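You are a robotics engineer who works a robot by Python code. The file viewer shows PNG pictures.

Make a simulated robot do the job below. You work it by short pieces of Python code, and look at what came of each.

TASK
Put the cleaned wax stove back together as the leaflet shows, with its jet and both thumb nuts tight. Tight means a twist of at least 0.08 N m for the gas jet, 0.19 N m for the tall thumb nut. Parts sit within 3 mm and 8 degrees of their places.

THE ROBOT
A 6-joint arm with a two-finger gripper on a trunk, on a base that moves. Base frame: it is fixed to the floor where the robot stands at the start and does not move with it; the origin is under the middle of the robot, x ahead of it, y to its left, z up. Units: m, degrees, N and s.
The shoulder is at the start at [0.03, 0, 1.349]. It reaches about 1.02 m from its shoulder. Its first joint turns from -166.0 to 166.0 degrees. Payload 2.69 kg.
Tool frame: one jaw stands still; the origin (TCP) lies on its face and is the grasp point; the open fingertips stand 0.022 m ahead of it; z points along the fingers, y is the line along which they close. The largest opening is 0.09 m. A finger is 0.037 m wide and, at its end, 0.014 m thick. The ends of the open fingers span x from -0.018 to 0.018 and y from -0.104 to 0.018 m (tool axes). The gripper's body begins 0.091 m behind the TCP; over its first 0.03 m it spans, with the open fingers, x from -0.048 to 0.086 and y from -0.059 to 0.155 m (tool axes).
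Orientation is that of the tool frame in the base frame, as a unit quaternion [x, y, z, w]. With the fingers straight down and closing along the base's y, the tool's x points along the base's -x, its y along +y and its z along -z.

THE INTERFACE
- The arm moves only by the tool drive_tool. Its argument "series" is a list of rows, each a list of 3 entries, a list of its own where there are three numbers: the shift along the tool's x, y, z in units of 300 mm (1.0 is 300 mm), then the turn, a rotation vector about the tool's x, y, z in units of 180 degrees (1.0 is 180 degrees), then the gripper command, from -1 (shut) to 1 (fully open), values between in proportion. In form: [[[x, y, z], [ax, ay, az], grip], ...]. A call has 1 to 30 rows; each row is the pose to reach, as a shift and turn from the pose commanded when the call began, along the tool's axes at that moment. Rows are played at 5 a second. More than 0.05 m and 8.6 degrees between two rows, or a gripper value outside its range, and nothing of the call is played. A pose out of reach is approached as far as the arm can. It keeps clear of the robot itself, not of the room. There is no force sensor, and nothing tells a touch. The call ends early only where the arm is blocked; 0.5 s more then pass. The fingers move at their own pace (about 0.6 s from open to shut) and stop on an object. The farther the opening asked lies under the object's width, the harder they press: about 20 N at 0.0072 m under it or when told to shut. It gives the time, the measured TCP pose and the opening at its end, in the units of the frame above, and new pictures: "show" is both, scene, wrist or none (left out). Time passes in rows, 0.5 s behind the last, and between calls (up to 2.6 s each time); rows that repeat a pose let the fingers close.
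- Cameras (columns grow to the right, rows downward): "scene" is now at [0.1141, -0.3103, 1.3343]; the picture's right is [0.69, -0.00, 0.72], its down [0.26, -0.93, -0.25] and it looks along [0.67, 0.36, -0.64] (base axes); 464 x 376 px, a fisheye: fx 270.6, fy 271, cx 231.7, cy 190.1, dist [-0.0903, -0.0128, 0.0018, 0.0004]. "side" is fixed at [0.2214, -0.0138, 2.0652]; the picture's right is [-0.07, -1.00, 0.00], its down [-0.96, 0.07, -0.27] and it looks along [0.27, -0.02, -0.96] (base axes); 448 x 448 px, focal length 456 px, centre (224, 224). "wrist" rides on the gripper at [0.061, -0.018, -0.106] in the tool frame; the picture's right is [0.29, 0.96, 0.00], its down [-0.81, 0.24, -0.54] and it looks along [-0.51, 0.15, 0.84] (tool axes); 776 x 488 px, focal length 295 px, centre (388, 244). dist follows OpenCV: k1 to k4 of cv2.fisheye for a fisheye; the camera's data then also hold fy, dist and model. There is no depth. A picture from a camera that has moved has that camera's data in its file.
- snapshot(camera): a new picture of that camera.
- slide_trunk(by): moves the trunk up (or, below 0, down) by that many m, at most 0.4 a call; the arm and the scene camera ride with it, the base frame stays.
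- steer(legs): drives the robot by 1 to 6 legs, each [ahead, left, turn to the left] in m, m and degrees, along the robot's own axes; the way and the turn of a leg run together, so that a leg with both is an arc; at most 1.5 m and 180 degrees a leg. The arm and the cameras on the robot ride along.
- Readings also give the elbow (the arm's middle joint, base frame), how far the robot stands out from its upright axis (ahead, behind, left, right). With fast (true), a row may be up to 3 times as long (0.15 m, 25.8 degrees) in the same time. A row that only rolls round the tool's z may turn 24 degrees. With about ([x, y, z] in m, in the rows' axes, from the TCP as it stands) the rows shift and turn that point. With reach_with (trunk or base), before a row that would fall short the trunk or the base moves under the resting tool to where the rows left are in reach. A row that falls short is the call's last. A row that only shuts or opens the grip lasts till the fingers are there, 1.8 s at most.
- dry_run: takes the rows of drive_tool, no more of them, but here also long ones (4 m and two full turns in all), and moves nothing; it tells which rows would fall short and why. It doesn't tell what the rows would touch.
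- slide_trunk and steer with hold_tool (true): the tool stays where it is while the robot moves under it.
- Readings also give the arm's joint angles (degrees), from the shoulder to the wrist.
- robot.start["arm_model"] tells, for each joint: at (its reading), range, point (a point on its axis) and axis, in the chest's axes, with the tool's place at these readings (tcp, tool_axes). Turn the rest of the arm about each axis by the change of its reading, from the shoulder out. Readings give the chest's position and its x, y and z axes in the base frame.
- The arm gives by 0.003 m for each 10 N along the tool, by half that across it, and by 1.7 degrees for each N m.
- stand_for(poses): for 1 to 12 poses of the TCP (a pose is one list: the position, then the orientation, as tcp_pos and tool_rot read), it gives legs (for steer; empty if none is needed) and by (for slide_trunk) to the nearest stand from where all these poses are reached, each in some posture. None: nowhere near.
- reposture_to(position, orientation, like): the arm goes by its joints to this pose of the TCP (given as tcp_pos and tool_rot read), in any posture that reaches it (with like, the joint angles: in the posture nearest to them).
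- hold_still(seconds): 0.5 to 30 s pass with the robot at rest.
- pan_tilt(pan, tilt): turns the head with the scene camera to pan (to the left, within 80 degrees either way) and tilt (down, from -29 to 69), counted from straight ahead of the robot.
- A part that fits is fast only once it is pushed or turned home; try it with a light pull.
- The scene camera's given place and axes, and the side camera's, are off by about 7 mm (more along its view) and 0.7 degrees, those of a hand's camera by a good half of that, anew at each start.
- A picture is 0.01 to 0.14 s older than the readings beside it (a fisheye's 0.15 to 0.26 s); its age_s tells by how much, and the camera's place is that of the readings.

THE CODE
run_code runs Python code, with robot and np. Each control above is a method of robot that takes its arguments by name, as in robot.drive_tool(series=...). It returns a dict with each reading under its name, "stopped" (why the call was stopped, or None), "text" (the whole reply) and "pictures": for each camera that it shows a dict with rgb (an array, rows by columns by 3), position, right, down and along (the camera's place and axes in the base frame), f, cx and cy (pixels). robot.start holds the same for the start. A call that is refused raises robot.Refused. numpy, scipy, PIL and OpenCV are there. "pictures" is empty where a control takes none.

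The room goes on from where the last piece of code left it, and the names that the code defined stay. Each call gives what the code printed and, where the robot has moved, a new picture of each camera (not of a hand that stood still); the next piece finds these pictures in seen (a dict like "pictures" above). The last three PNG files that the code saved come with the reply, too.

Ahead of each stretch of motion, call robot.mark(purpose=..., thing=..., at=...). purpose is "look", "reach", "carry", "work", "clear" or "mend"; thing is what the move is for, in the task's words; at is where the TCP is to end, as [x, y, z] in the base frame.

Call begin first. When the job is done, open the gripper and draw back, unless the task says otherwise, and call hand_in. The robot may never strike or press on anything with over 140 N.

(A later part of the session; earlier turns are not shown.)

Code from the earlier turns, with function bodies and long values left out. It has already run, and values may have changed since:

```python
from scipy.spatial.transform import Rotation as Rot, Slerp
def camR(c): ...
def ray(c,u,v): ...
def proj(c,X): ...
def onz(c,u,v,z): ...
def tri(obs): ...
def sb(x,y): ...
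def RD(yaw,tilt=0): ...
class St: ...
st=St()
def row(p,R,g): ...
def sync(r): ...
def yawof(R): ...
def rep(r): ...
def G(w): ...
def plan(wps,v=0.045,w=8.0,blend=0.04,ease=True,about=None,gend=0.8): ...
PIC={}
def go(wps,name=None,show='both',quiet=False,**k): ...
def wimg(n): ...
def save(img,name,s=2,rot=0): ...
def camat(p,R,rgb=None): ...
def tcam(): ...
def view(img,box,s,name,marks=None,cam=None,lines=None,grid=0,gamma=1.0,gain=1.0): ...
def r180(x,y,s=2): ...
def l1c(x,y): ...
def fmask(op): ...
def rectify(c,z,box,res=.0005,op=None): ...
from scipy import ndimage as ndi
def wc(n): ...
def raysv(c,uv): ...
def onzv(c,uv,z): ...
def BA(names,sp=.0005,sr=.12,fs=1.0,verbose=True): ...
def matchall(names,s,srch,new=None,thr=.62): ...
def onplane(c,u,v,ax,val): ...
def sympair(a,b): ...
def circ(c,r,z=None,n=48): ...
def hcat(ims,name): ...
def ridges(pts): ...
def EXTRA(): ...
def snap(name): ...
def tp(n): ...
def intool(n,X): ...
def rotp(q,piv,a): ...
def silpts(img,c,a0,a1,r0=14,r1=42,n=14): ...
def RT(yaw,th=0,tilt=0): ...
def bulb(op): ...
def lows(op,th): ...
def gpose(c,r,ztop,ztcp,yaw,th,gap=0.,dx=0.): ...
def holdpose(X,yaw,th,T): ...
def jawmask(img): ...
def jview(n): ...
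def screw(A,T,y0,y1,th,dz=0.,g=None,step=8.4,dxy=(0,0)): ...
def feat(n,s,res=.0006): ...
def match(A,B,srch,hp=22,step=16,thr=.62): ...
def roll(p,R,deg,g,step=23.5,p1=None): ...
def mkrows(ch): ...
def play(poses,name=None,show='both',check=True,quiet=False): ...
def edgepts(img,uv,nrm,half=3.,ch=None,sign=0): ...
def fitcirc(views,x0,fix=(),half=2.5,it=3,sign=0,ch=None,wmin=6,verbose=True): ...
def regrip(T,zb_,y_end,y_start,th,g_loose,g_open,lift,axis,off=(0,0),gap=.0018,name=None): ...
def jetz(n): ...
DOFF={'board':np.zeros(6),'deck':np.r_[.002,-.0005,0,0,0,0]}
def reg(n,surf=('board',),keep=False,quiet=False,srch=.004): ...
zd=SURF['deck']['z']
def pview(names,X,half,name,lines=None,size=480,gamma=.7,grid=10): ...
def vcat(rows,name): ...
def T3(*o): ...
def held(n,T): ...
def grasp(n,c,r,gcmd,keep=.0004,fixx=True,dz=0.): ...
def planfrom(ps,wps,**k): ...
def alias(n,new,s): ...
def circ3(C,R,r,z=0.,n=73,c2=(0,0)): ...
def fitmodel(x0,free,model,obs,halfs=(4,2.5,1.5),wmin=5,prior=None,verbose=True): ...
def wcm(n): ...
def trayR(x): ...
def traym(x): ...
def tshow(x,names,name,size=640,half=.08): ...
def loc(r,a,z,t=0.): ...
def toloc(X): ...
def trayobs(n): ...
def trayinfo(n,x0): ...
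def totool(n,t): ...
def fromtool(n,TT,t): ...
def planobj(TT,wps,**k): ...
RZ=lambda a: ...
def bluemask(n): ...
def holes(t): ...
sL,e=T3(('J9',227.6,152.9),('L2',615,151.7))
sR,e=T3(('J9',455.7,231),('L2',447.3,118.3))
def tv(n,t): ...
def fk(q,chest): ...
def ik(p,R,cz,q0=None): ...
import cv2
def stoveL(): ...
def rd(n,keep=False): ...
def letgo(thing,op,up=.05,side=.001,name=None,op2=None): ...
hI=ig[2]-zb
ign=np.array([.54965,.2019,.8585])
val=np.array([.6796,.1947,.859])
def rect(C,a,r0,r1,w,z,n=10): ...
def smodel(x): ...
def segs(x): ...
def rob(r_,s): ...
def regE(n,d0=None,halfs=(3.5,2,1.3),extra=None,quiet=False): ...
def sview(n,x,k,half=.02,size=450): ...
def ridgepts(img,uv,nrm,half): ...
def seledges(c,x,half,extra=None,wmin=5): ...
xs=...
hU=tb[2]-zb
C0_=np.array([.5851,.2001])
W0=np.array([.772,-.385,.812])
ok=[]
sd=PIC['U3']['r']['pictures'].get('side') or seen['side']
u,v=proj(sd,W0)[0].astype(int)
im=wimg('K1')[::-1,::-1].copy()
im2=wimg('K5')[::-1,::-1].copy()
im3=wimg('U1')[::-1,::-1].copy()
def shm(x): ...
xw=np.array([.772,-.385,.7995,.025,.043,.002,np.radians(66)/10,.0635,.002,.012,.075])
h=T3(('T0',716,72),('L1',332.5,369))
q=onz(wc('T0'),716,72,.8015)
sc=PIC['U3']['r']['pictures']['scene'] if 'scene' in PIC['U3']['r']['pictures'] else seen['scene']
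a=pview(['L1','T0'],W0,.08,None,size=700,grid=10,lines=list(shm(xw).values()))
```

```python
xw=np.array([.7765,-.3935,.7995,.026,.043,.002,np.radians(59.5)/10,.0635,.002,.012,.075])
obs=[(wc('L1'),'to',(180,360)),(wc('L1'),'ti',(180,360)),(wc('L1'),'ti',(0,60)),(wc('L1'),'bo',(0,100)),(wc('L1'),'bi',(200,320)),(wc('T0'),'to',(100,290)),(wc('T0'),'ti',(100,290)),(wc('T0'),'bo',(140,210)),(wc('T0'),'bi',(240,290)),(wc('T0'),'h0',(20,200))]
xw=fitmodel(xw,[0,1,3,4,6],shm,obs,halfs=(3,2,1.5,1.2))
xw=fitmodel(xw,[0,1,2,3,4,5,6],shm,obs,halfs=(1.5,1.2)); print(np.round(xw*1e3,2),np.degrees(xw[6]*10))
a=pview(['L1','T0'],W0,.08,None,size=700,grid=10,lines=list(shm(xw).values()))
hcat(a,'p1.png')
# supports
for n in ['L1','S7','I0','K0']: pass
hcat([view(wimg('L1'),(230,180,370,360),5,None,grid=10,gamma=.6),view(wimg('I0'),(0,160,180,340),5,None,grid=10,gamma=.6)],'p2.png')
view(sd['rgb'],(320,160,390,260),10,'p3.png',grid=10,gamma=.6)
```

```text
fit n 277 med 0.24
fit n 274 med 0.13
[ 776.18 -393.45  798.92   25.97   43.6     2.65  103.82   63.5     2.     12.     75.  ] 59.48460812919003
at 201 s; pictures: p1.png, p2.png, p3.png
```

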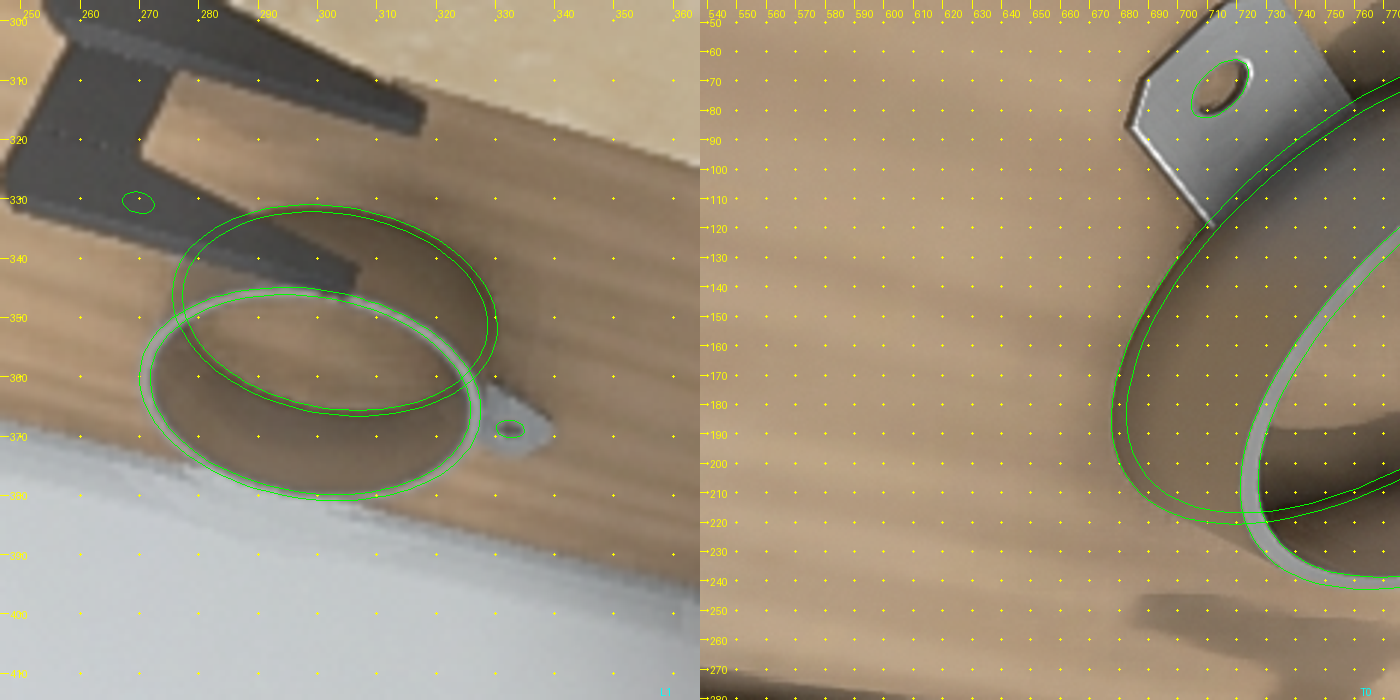

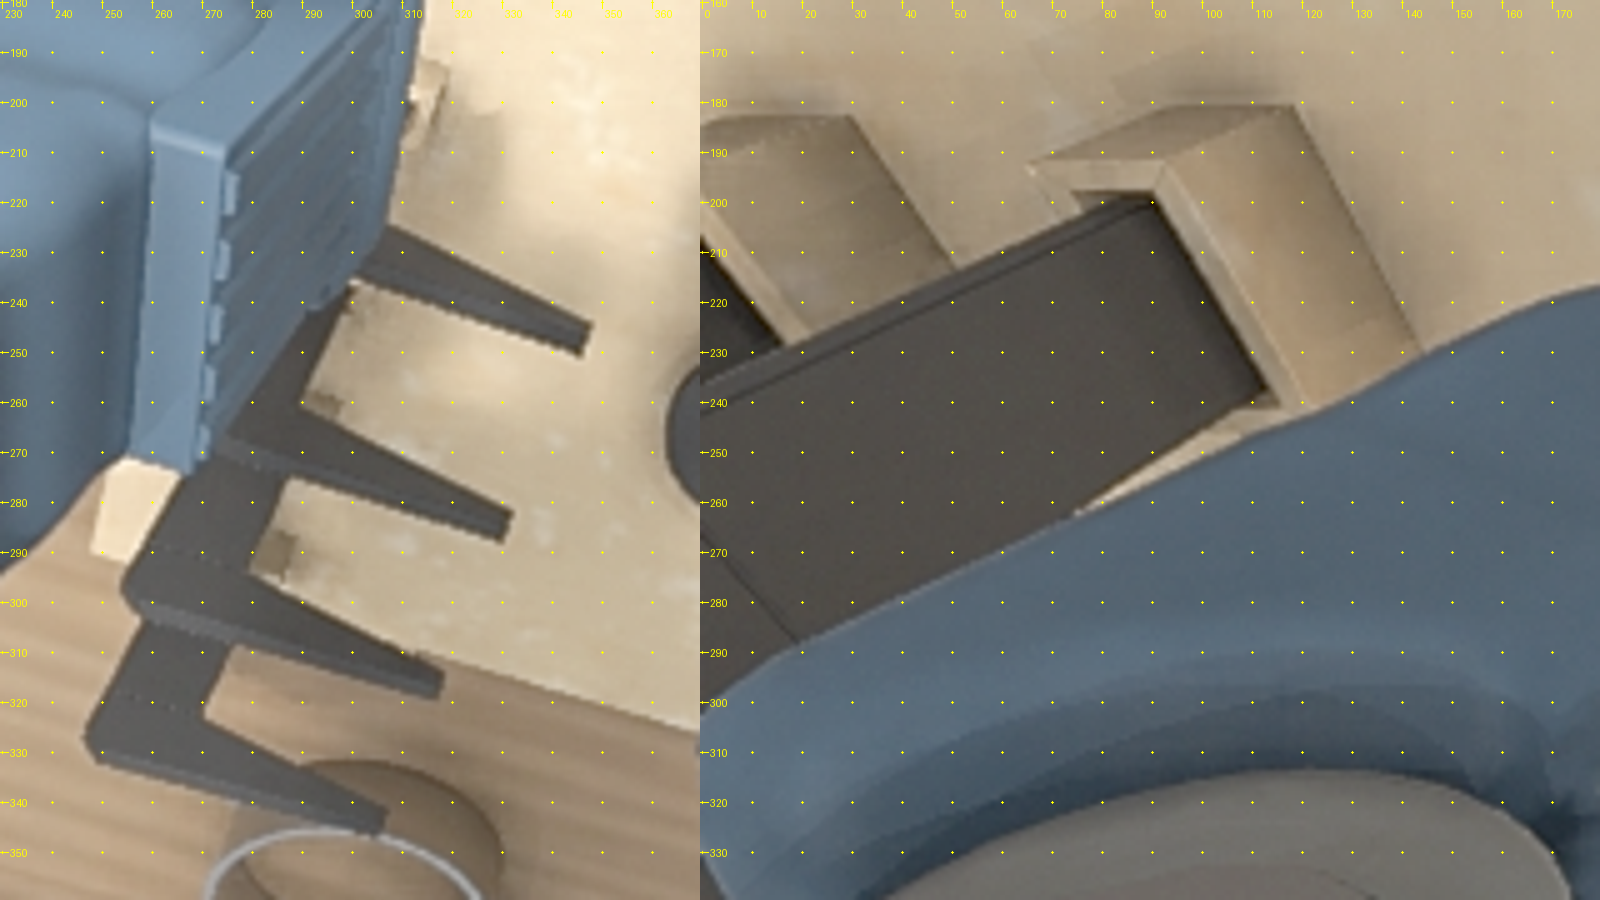

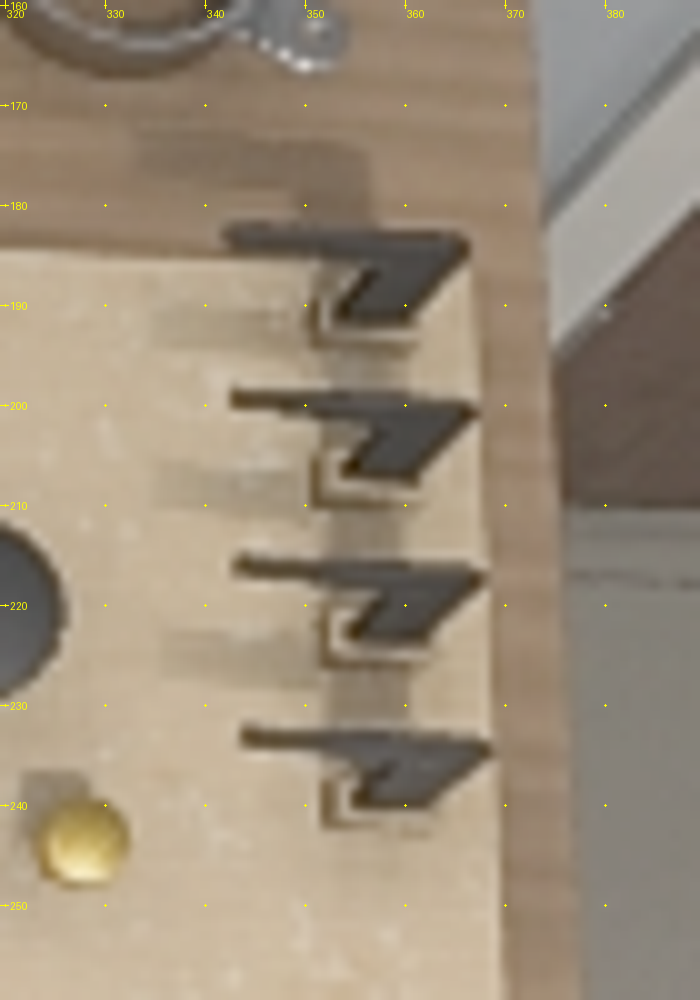

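```python
yaw=59.5
pg=np.array([xw[0],xw[1],xw[2]+xw[3]+.0025])+RD(yaw).apply([0,xw[4]+.004,0])-[.002,0,0]
Rg=RT(yaw)
print(ik(pg,Rg,1.02), onz(wc('L1'),306,343,.885), onz(wc('L1'),248,330,.885))
p0=st.p.copy(); s=RD(25).apply([0,.0012,0])
robot.mark(purpose='clear',thing='steel tube',at=[float(a) for a in p0+[0,0,.055]])
ps=[(p0+[0,0,.001],st.R,G(.031)),(p0+s+[0,0,.0025],st.R,G(.031)),(p0+s+[0,0,.011],st.R,G(.031)),(p0+s+[0,0,.032],st.R,G(.031)),(p0+s+[0,0,.055],st.R,G(.031))]
play(ps,'U4',show='wrist',quiet=True)
robot.mark(purpose='reach',thing='wind shield',at=[float(a) for a in pg])
go([(np.array([pg[0],pg[1],.945]),Rg,G(.017)),(pg+[0,0,.024],Rg,None,.035),(pg,Rg,None,.012)],'W0',blend=[.06,.005])
reg('W0',('board',)); regE('U4')
a=[view(wimg('W0'),(0,0,776,488),1.5,None,cam=wc('W0'),lines=list(shm(xw).values()),gamma=.8)]
X=np.array([*C0_,.8585+hU]); a+=pview(['U4'],X-[0,0,.01],.025,None,lines=[circ(X,.013),circ(X-[0,0,hU],.013)],size=700)
hcat(a,'p1.png')
```

```text
(array([ 18.,  63.,   0.,  49.,   0.,  68., -78.]), 0.0) [ 0.6478 -0.3875  0.885 ] [ 0.6448 -0.4522  0.885 ]
t 208.2 tcp [ 0.7362 -0.3696  0.8272] yaw 59.2 err mm [ 3.  -0.3 -0.2] rot err [ 0.    0.   -0.32] open 0.0169 J [18.3, 62.3, 0.0, 49.8, 0.1, 67.6, -77.4] chestz 1.0207 stop None
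W0 board matches 713 med 0.18 d mm [ 3.92  0.47 -0.66] deg [ 0.05  0.03 -0.1 ]
U4 edges 247 med 0.12 d mm [2.48 0.62 0.52] deg [-0.18  0.05  0.78]
at 208 s; pictures: scene, wrist, side, p1.png
```

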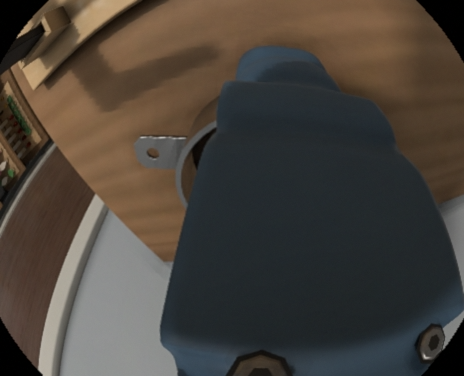

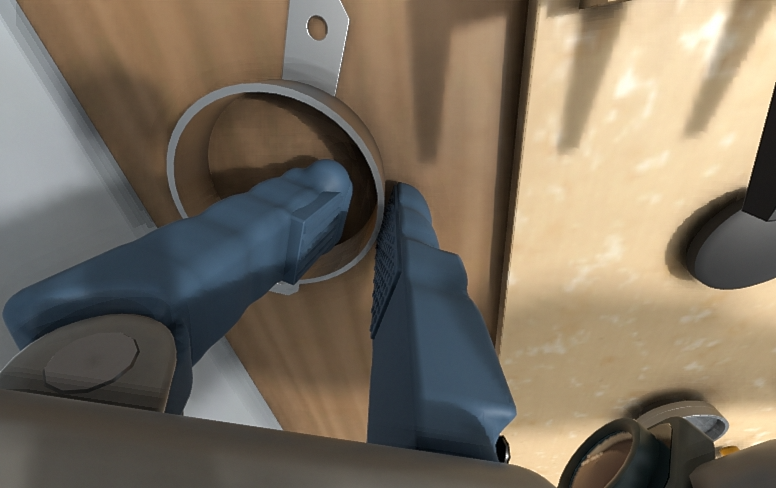

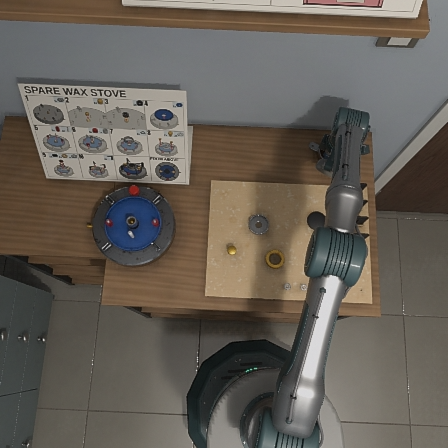

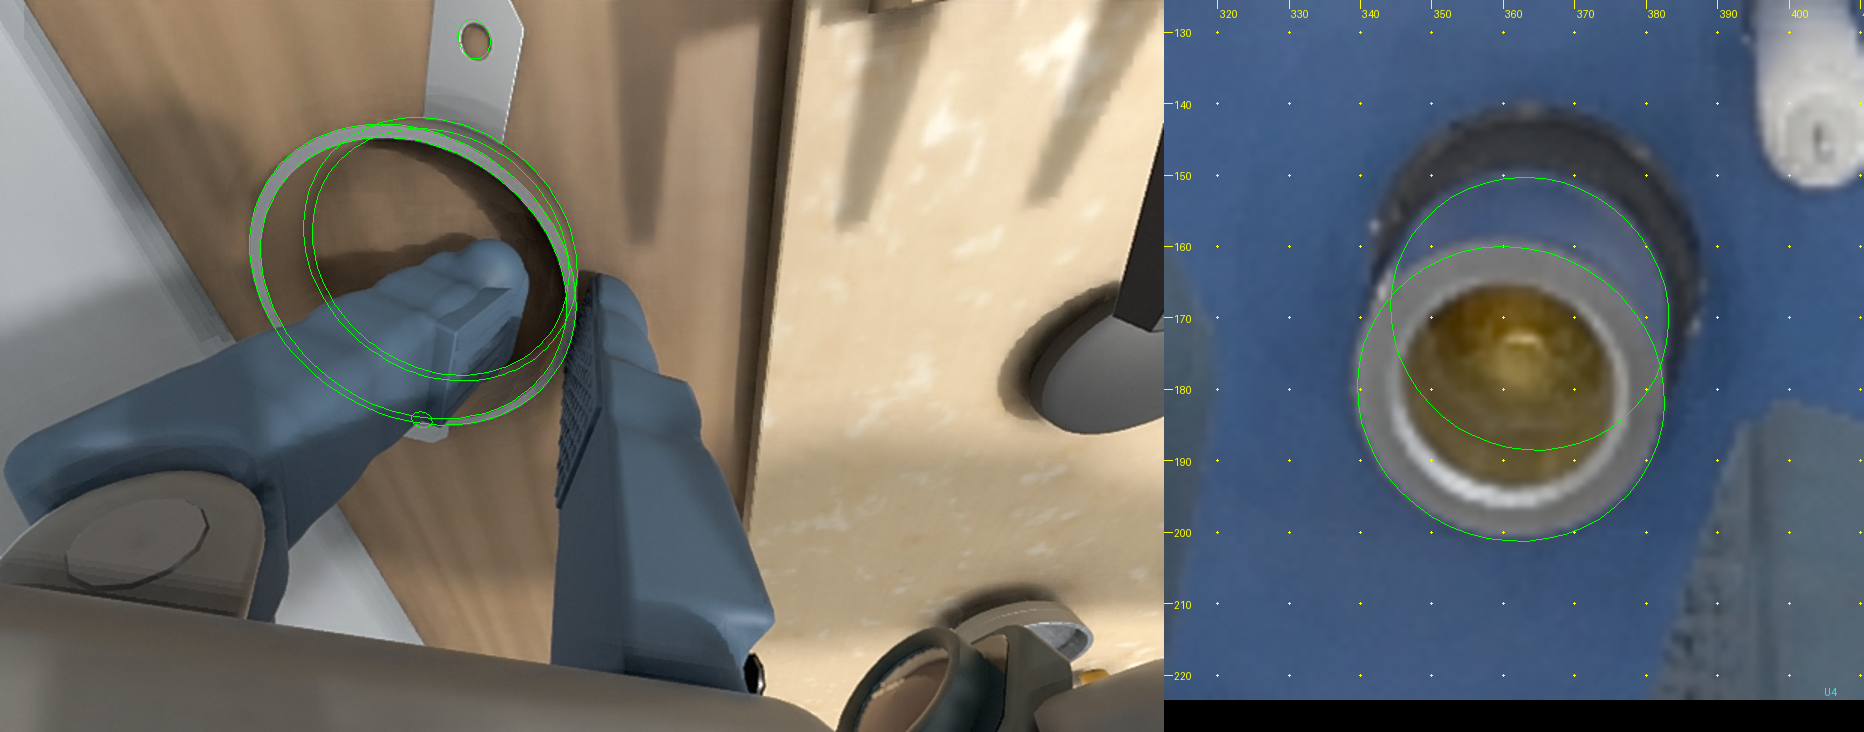

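```python
obs2=obs+[(wcm('W0'),'to',(-60,200)),(wcm('W0'),'ti',(-60,200)),(wcm('W0'),'bo',(0,70)),(wcm('W0'),'bi',(130,200)),(wcm('W0'),'h0',(-30,120))]
xw=fitmodel(xw,[0,1,2,3,4,5,6],shm,obs2,halfs=(2,1.5,1.2)); print(np.round(xw*1e3,2),np.degrees(xw[6]*10))
cw=np.array([xw[0],xw[1],xw[2]+xw[3]])
rows,Tw=grasp('W0',cw,xw[4]+.0004,0.,keep=.0002,fixx=True,dz=.0002)
rows=[(rows[0][0],rows[0][1],G(.013))]+[(rows[0][0],rows[0][1],-1.)]*3
robot.mark(purpose='reach',thing='wind shield',at=[float(a) for a in rows[-1][0]])
r=play(rows,'W1',show='wrist')
assert .001<r['opening']<.010
def shT(x):
    "in-hand shield: top centre (tool), tilt rotvec xy, ear angle about its axis"
    R=Rot.from_rotvec([x[3]*10,x[4]*10,0]); C=x[:3]; a=x[5]*10; h=xw[3]; Ro=xw[4]; t=xw[5]
    e=np.array([np.cos(a),np.sin(a),0])
    cc=lambda c,r,n=97: C+R.apply(circ(c,r,n=n))
    return {'to':cc([0,0,0],Ro),'ti':cc([0,0,0],Ro-t),'bo':cc([0,0,h],Ro),'bi':cc([0,0,h],Ro-t),'h0':cc(e*.0635+[0,0,h-.002],.004,25),'h1':cc(-e*.0635+[0,0,h-.002],.004,25)}
def tc(n):
    c=tcam(); c['rgb']=wimg(n); c['fm']=fmask(PIC[n]['r']['opening']); return c
def fitsh(n,x0,halfs=(3,2,1.2)):
    c=tc(n); ob=[(c,'to',(-60,200)),(c,'ti',(-60,200)),(c,'bo',(0,70)),(c,'bi',(130,200)),(c,'h0',None)]
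    x=fitmodel(x0,range(6),shT,ob,halfs=halfs); print(np.round(x[:3]*1e3,2),np.round(np.degrees(x[3:]*10),2)); return x
xh=fitsh('W1',np.r_[Tw,0,0,0])
view(wimg('W1'),(130,0,480,320),3,'p1.png',cam=tc('W1'),lines=list(shT(xh).values()),gamma=.8)
```

```text
fit n 425 med 0.10
[ 776.19 -393.31  799.04   25.98   43.6     2.62  103.83   63.5     2.     12.     75.  ] 59.49212900112253
gap 2.1 T [ -0.  -44.    1.9]
t 209.6 tcp [ 0.7375 -0.373   0.828 ] yaw 59.2 err mm [ 3.3 -1.7  0.4] rot err [ 0.26  0.01 -0.27] open 0.004 J [18.5, 62.8, 0.0, 48.6, 0.2, 68.4, -77.7] chestz 1.0207 stop None
fit n 133 med 0.15
[  0.12 -44.02   1.46] [ 1.27 -0.13  0.55]
at 210 s; pictures: scene, wrist, side, p1.png
```

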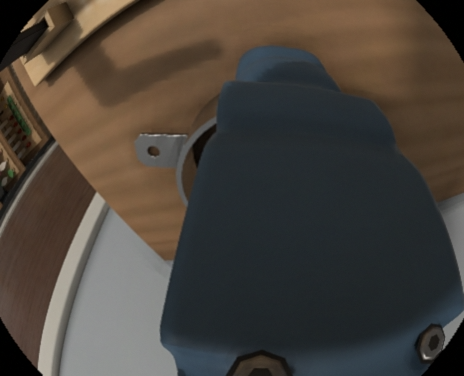

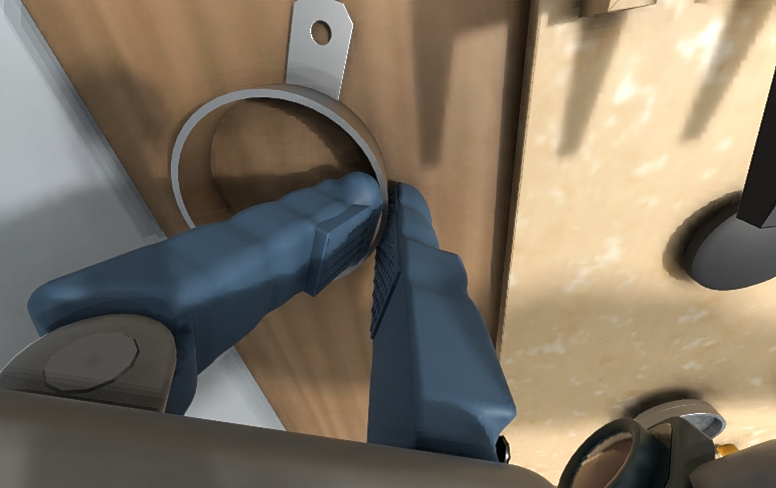

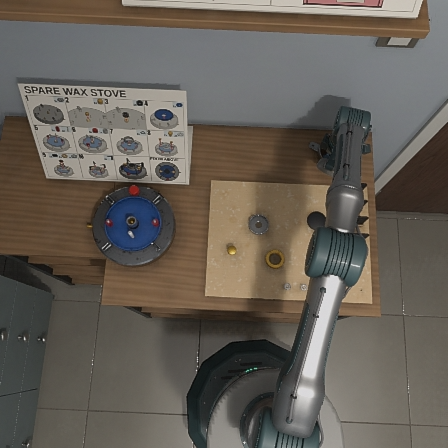

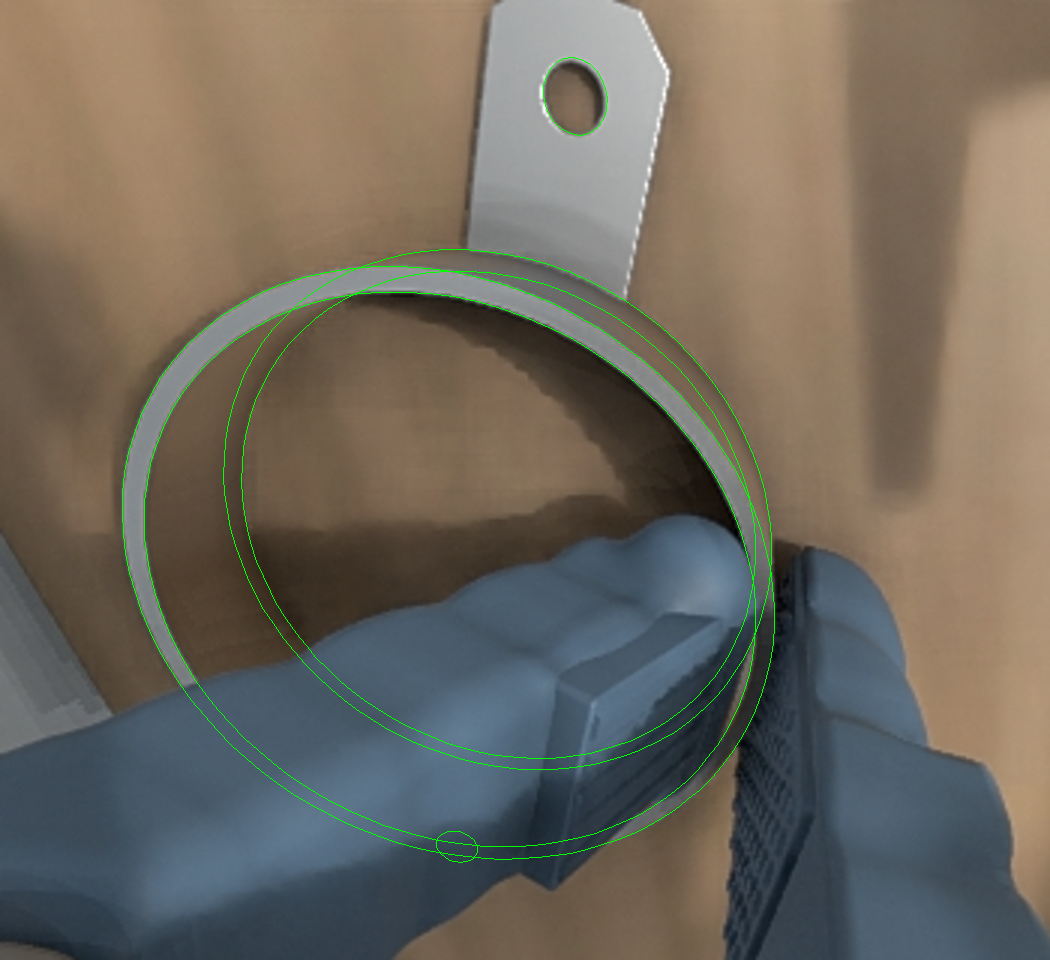

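```python
def TTof(x): return (x[:3].copy(),Rot.from_rotvec([x[3]*10,x[4]*10,0])*Rot.from_rotvec([0,0,x[5]*10]))
TT=TTof(xh)
aS=np.degrees(np.arctan2(*(sL-sR)[[1,0]]))-180; CS=(sL+sR)/2; print(aS,CS)
DOFF['deck']=np.array([.004,.0008,0,np.radians(-.1),0,np.radians(.7)])
Ro_t=Rot.from_rotvec(-DOFF['deck'][3:])*RD(aS)
top=np.array([CS[0],CS[1],.8945+xw[3]])-DOFF['deck'][:3]
o0=st.p+st.R.apply(TT[0]); Ro0=st.R*TT[1]
ps=planobj(TT,[(np.array([o0[0]-.012,o0[1]+.008,.95]),Ro0,None,.03),(top+[0,0,.03],Ro_t,None),(top,Ro_t,None,.015)],blend=[.035,.015],w=7.8)
print(len(ps)); 
mx=0
for p,R,g in ps:
    for s in (-1,1): mx=max(mx,(p+R.apply(TT[0]+[s*.076,0,.026]))[0] if (p[1]<-.05) else 0)
print('max ear x',mx)
robot.mark(purpose='carry',thing='wind shield',at=[float(a) for a in ps[-1][0]-[0,0,.026]])
play(ps,'W2')
xh=fitsh('W2',xh)
view(wimg('W2'),(100,0,620,340),3,'p1.png',cam=tc('W2'),lines=list(shT(xh).values()),gamma=.8)
```

```text
-93.22837446198345 [0.5849 0.2001 0.8837]
26
max ear x 0.8090921587506278
t 215.9 tcp [0.629  0.1945 0.924 ] yaw -93.2 err mm [ 4.2 -2.   1.1] rot err [-0.2  -0.18  0.14] open 0.004 J [-29.2, 45.3, 0.0, 68.1, -0.7, 65.1, 122.9] chestz 1.0204 stop None
fit n 123 med 0.18
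[  0.01 -44.2    2.04] [ 1.6  -0.42  0.56]
at 216 s; pictures: scene, wrist, side, p1.png
```

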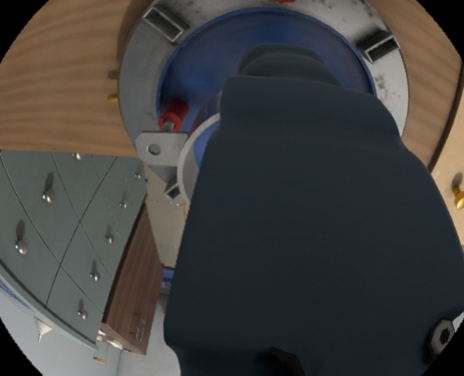

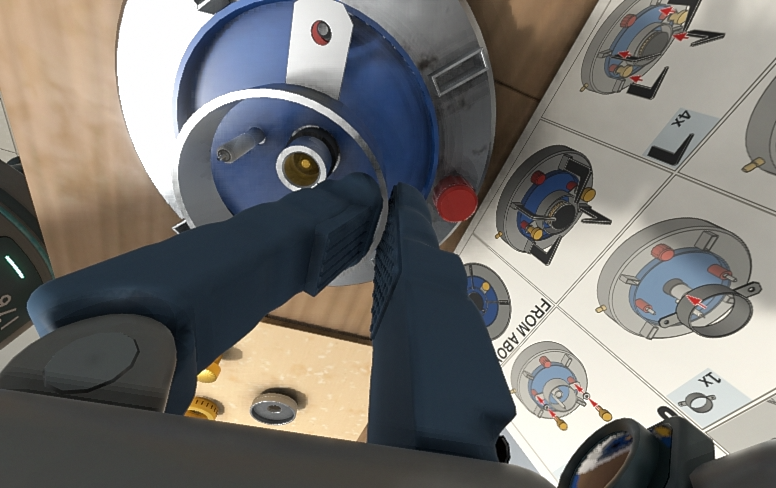

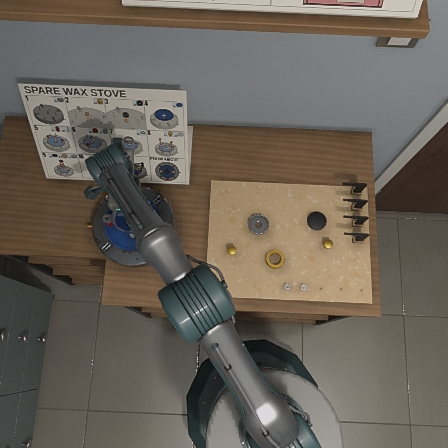

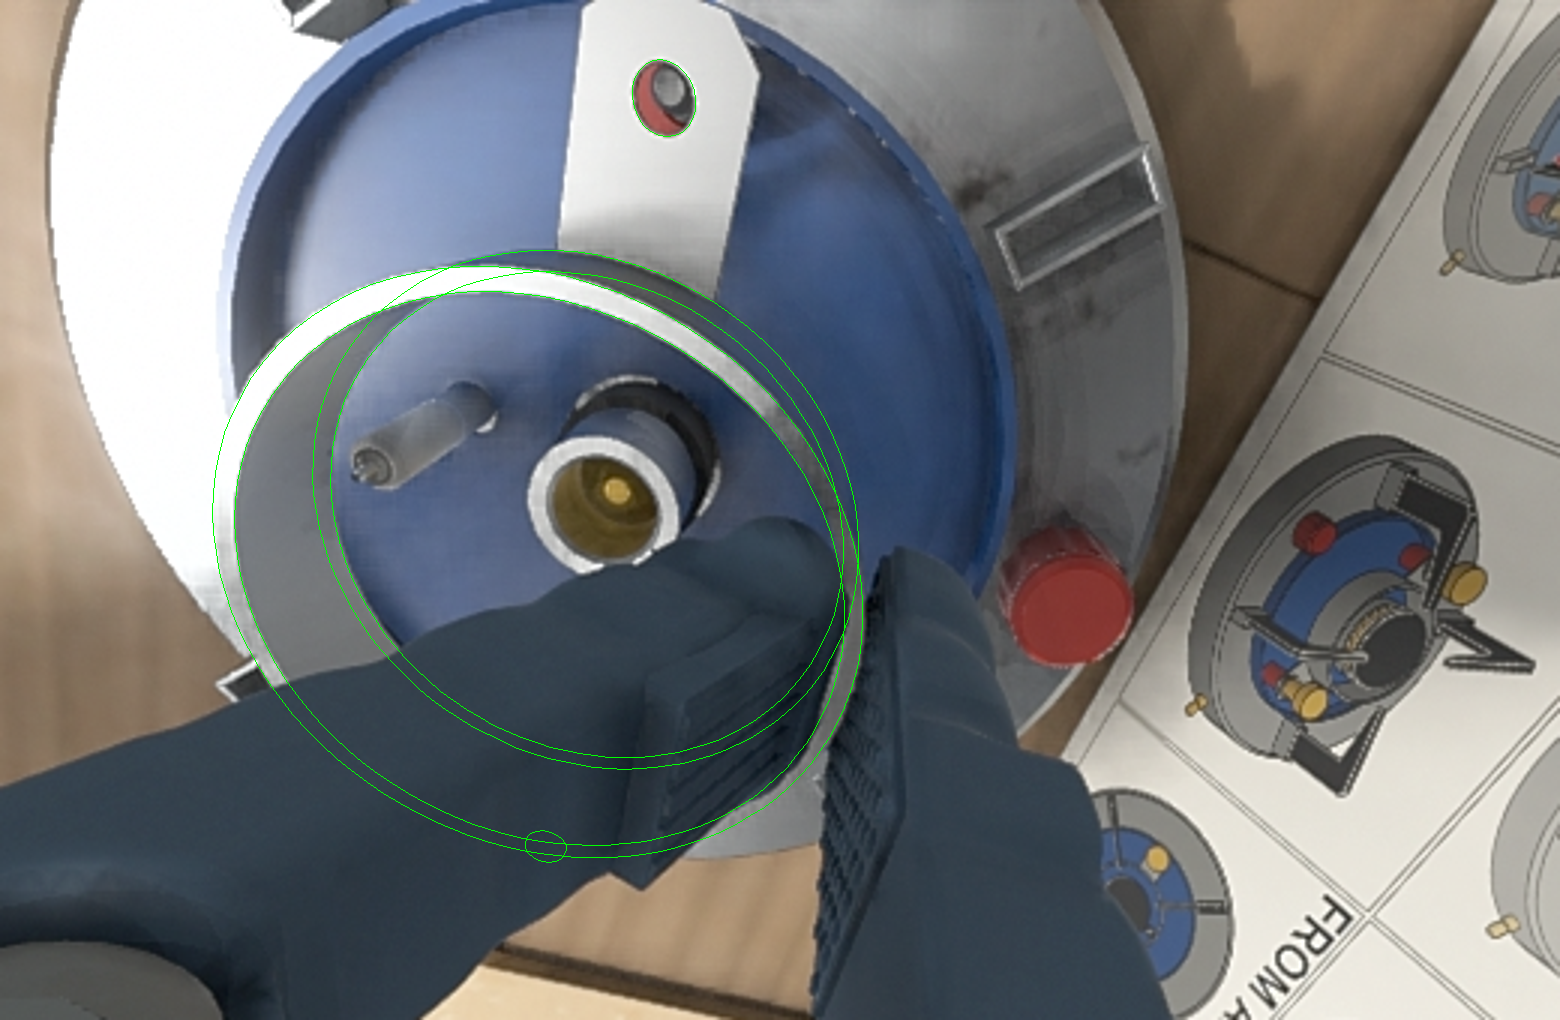

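```python
def shmask(x):
    M=shT(x); c=tcam(); m=np.zeros((488,776),np.uint8)
    a=proj(c,M['to']); b=proj(c,M['bo']); ai=proj(c,M['ti']); bi=proj(c,M['bi'])
    for i in range(len(a)-1):
        cv2.fillConvexPoly(m,cv2.convexHull(np.round(np.array([a[i],a[i+1],b[i],b[i+1],ai[i],ai[i+1],bi[i],bi[i+1]])).astype(np.int32)),255)
    TT=TTof(x)
    for s in (-1,1):
        q=np.array([[s*.04,-.013,.025],[s*.04,.013,.025],[s*.076,.013,.025],[s*.076,-.013,.025]])
        cv2.fillConvexPoly(m,np.round(proj(c,TT[0]+TT[1].apply(q))).astype(np.int32),255)
    return cv2.dilate(m,np.ones((7,7),np.uint8))
def shinfo(n,x):
    p,R=tp(n); TT=TTof(x); Ro=R*TT[1]; C=p+R.apply(TT[0]); 
    h0=C+Ro.apply([.0635,0,xw[3]]); h1=C+Ro.apply([-.0635,0,xw[3]])
    print('near-sL',np.round((h0-sL)*1e3,2),'far-sR',np.round((h1-sR)*1e3,2),'rot err',np.round(np.degrees((Ro*RD(aS).inv()).as_rotvec()),2))
    return C,Ro
regE('W2',extra=shmask(xh)); C,Ro=shinfo('W2',xh)
it=np.array([*ign[:2],zd+hI])
L=stoveL()+[circ([*C0_,.8803],.013),circ(it-[0,0,.002],.0044),circ(sL,.0023)]+list(smodel(xs).values())
hcat([view(wimg('W2'),(160,0,510,240),3,None,cam=wc('W2'),lines=L,gamma=.8),pview(['W2'],sL,.008,None,lines=[circ(sL,.0023)],size=700)[0]],'p1.png')
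```

```text
W2 edges 90 med 0.42 d mm [5.05 0.96 3.31] deg [-0.04 -0.    0.7 ]
near-sL [ 0.7  -0.61 13.16] far-sR [ 0.69 -0.56 13.79] rot err [-0.22  0.33 -0.01]
at 216 s; pictures: p1.png
```

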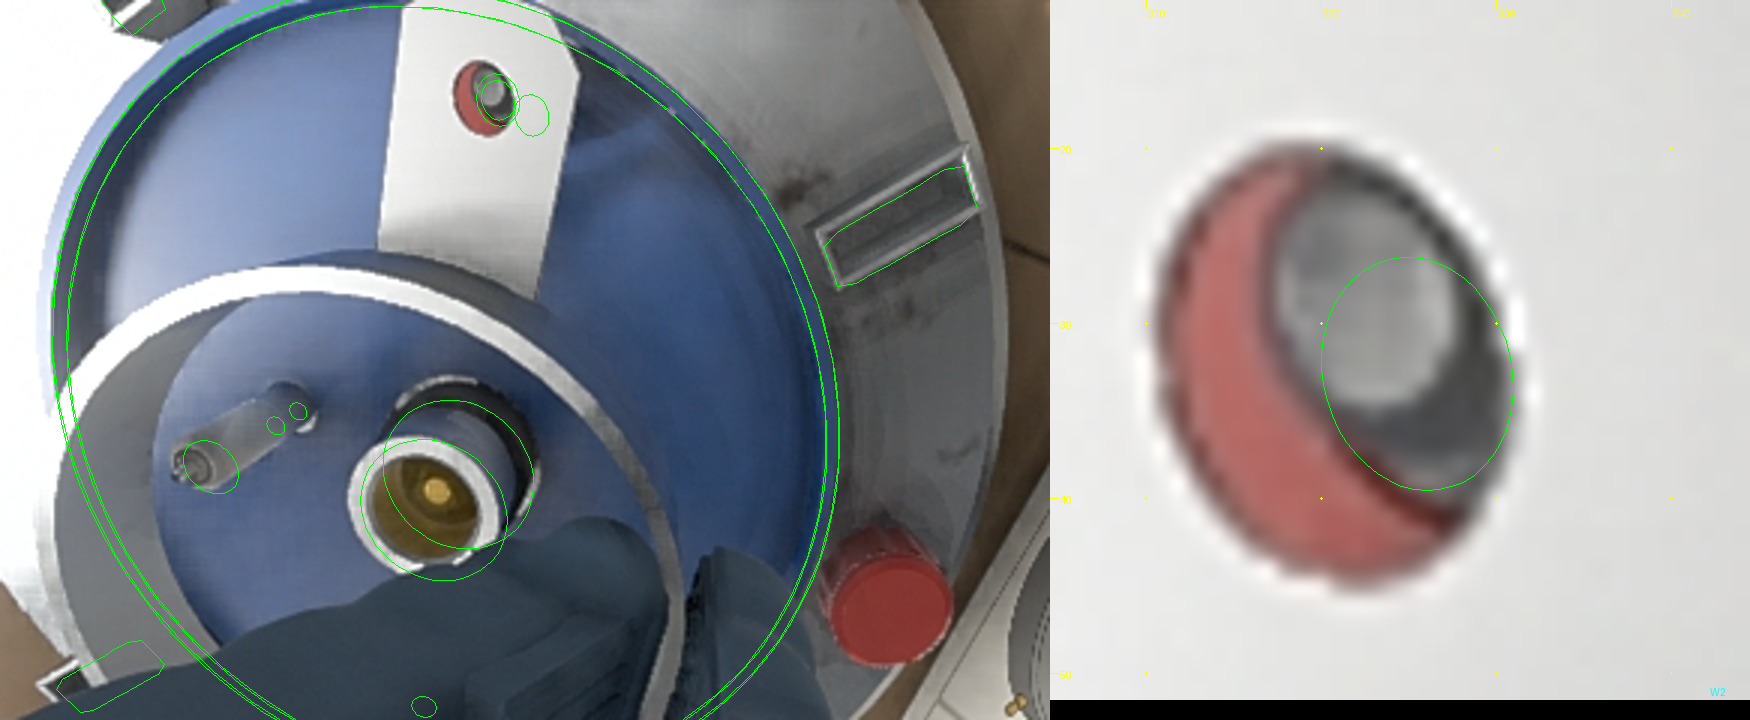

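```python
def escore(n,extra=None):
    i,p,nn=seledges(wcm(n),xs,1.5,extra); er=((proj(wc(n),segs(xs)[0][i])-p)*nn).sum(1); return np.exp(-(er/.35)**2).sum()
def regM(n,d0=None,extra=None,rng=.0022):
    d0=DOFF['deck'].copy() if d0 is None else np.array(d0,float); best=[]
    g=np.arange(-rng*1.5,rng*1.5+1e-6,.0007)
    for dx in g:
        for dy in g:
            for dz in (-.0012,0,.0012):
                PIC[n]['d']=d0+[dx,dy,dz,0,0,0]; best.append((gscore(n,extra),PIC[n]['d'].copy()))
    best.sort(key=lambda a:-a[0]); res=[]
    for s,d in best[:4]:
        regE(n,d,halfs=(1.8,1.3),extra=extra,quiet=True); res.append((escore(n,extra),PIC[n]['d'].copy()))
    res.sort(key=lambda a:-a[0]); regE(n,np.r_[res[0][1][:3],d0[3:]],halfs=(1.5,1.2),extra=extra); print('scores',[round(a[0]) for a in res])
_GC={}
def gscore(n,extra=None):
    if _GC.get('n')!=(n,id(wimg(n))):
        f=wimg(n).astype(np.float32); gm=np.sqrt(sum(ndi.gaussian_gradient_magnitude(f[...,k],.8)**2 for k in range(3)))
        rg=np.maximum(-ndi.gaussian_laplace(f.mean(2),1.1),0); fm=fmask(PIC[n]['r']['opening'])
        _GC.update(n=(n,id(wimg(n))),gm=np.sqrt(gm),rg=np.sqrt(rg*3),fm=fm,S=segs(xs))
    P,N,K=_GC['S']; c=wc(n); uv=proj(c,P); ok=(uv[:,0]>2)&(uv[:,0]<773)&(uv[:,1]>2)&(uv[:,1]<485)
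    ui=np.clip(uv,0,[775,487]).astype(int); ok&=_GC['fm'][ui[:,1],ui[:,0]]==0
    if extra is not None: ok&=extra[ui[:,1],ui[:,0]]==0
    a=ndi.map_coordinates(_GC['gm'],uv[ok&(K<2)].T[::-1],order=1); b=ndi.map_coordinates(_GC['rg'],uv[ok&(K==2)].T[::-1],order=1)
    return (a.sum()+b.sum())/max(1,ok.sum())
regM('W2',extra=shmask(xh)); C,Ro=shinfo('W2',xh)
L=[circ([*C0_,.8803],.013),circ(it-[0,0,.002],.0044),circ(sL,.0023),circ([*val[:2],.8652],.0126)]+list(smodel(xs).values())
hcat([view(wimg('W2'),(160,0,510,240),3,None,cam=wc('W2'),lines=L,gamma=.8),pview(['W2'],sL,.008,None,lines=[circ(sL,.0023)],size=700)[0]],'p1.png')
```

```text
W2 edges 132 med 0.19 d mm [6.42 0.06 1.08] deg [-0.09  0.03  0.73]
scores [91, 91, 91, 91]
near-sL [ 2.03 -1.54 10.9 ] far-sR [ 2.08 -1.5  11.64] rot err [-0.26  0.36  0.02]
at 216 s; pictures: p1.png
```

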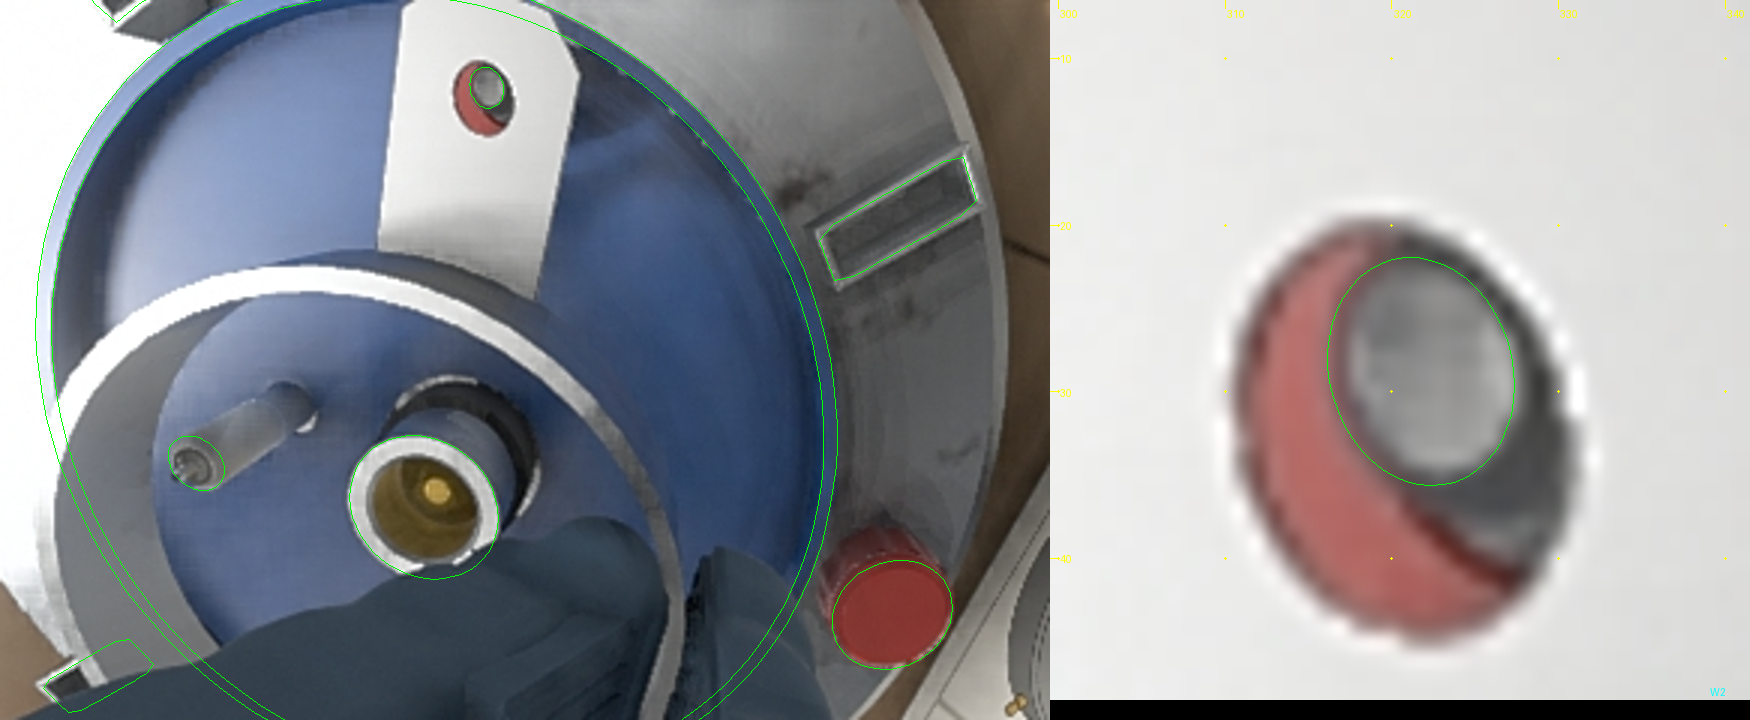

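```python
DOFF['deck']=PIC['W2']['d'].copy()
p0=st.p.copy()
play([(p0+[-.0011,.0008,-.0015],st.R,st.g),(p0+[-.0018,.00135,-.004],st.R,st.g)],'W3',show='wrist')
xh=fitsh('W3',xh,halfs=(1.5,1.2)); regM('W3',extra=shmask(xh),rng=.001); C,Ro=shinfo('W3',xh)
hcat([view(wimg('W3'),(160,0,510,240),3,None,cam=wc('W3'),lines=L,gamma=.8),pview(['W3'],sL,.008,None,lines=[circ(sL,.0023)],size=700)[0]],'p1.png')
```

```text
t 216.7 tcp [0.6261 0.1959 0.9206] yaw -93.2 err mm [ 3.1 -2.   1.7] rot err [-0.2  -0.18  0.14] open 0.004 J [-29.4, 45.2, 0.0, 69.0, -0.8, 64.3, 123.1] chestz 1.0204 stop None
fit n 122 med 0.18
[  0.03 -44.17   1.98] [ 1.6  -0.42  0.6 ]
W3 edges 133 med 0.18 d mm [5.06 0.42 0.65] deg [-0.11  0.07  0.78]
scores [88, 87, 87, 87]
near-sL [-1.13  0.13  6.52] far-sR [-1.06  0.17  7.32] rot err [-0.29  0.4   0.03]
at 217 s; pictures: scene, wrist, side, p1.png
```

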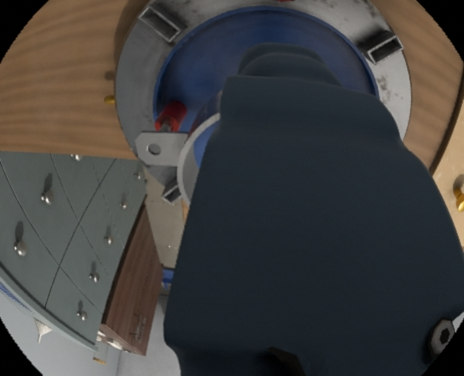

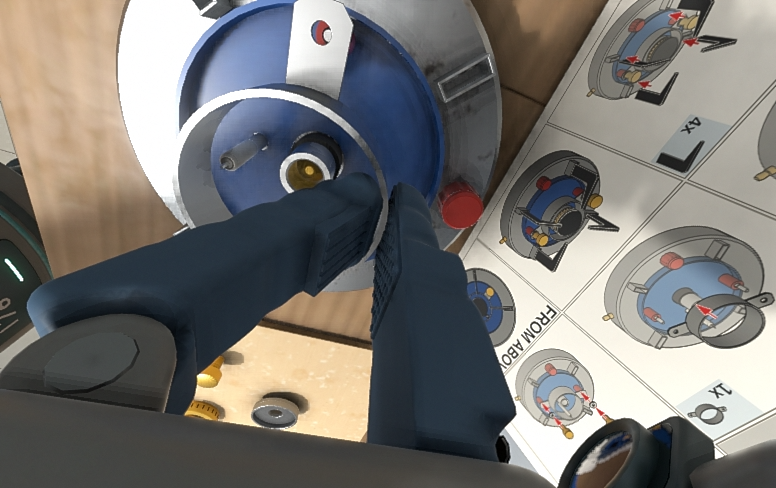

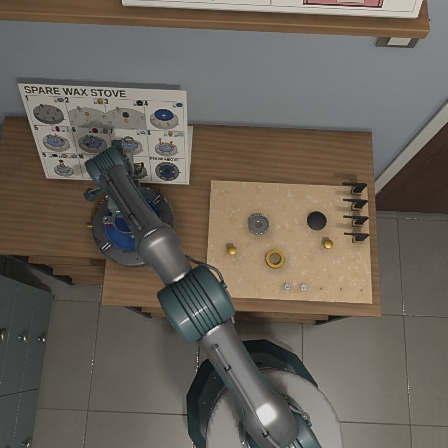

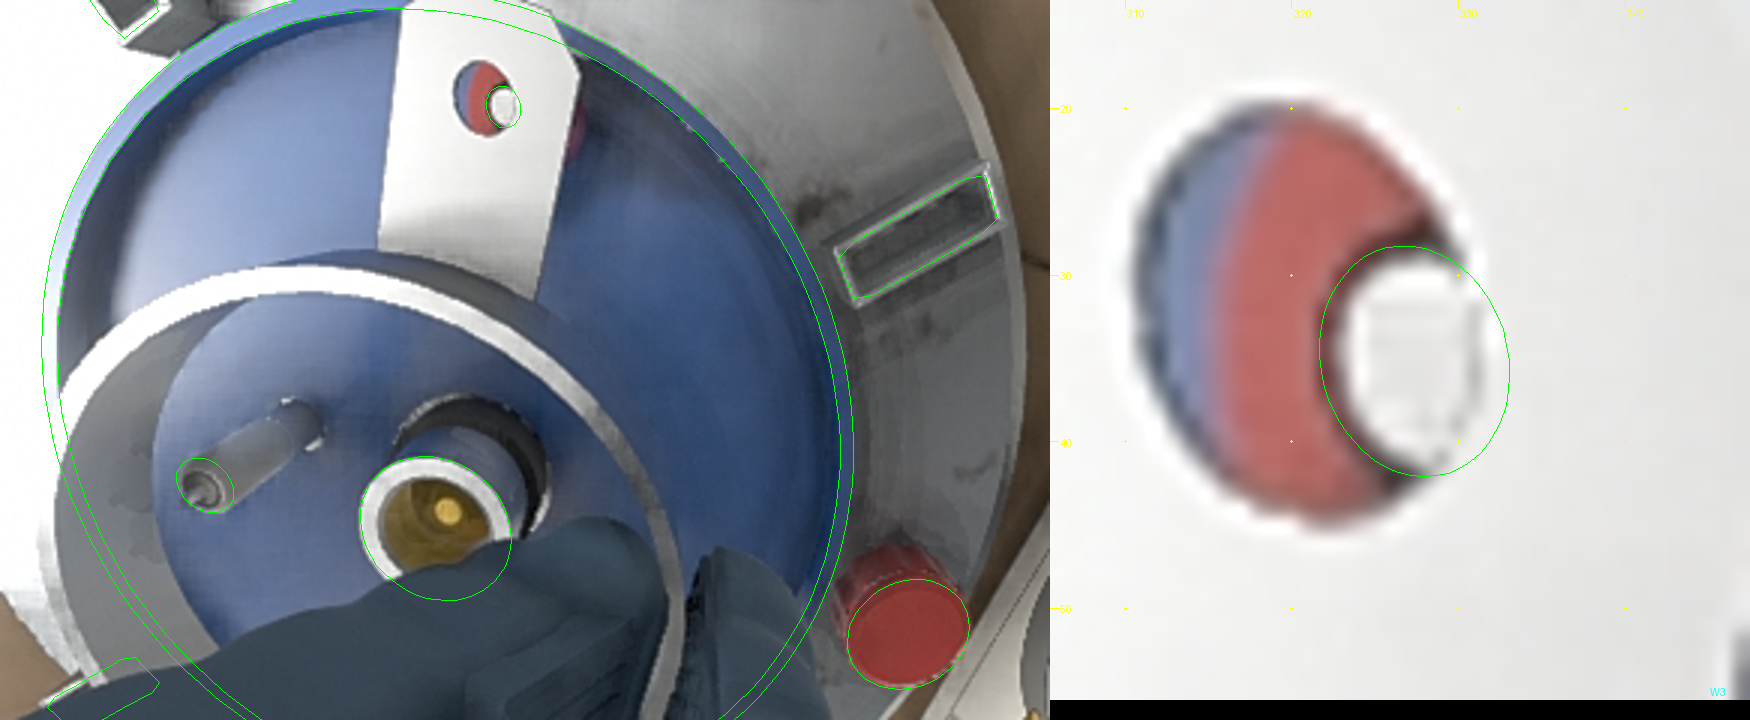

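```python
DOFF['deck']=PIC['W3']['d'].copy()
p0=st.p.copy()
play([(p0+[.0004,-.0001,-.002],st.R,st.g),(p0+[.0006,-.0001,-.0042],st.R,st.g),(p0+[.0006,-.0001,-.0055],st.R,st.g)],'W4',show='wrist')
xh=fitsh('W4',xh,halfs=(1.5,1.2)); regM('W4',extra=shmask(xh),rng=.001); C,Ro=shinfo('W4',xh)
e=C+Ro.apply([0,0,xw[3]])-CS
if np.hypot(*e[:2])<.0008:
    DOFF['deck']=PIC['W4']['d'].copy()
    p0=st.p.copy(); D=e[2]+CS[2]-.8685
    print(D)
    play([(p0+[-.5*e[0],-.5*e[1],-z],st.R,st.g) for z in (.0012,.003,.0055,.009,.013,D)],'W5',show='wrist')
    xh=fitsh('W5',xh,halfs=(2,1.2)); regM('W5',extra=shmask(xh),rng=.001); C,Ro=shinfo('W5',xh)
    hcat([view(wimg('W5'),(160,0,560,260),3,None,cam=wc('W5'),lines=L,gamma=.8),pview(['W5'],sL,.012,None,lines=[circ(sL,.0023)],size=700)[0]],'p1.png')
```

```text
t 217.7 tcp [0.6267 0.1952 0.9134] yaw -93.2 err mm [ 3.1 -2.6 -0. ] rot err [-0.2  -0.18  0.14] open 0.004 J [-29.4, 45.6, 0.0, 69.2, -0.8, 63.8, 123.2] chestz 1.0204 stop None
fit n 129 med 0.18
[  0.04 -44.17   1.99] [ 1.53 -0.28  0.59]
W4 edges 143 med 0.20 d mm [4.78 0.66 0.06] deg [-0.14  0.11  0.82]
scores [91, 90, 89, 89]
near-sL [-0.85  0.29  0.58] far-sR [-0.67  0.33  1.13] rot err [-0.18  0.37  0.08]
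at 218 s; pictures: scene, wrist, side
```

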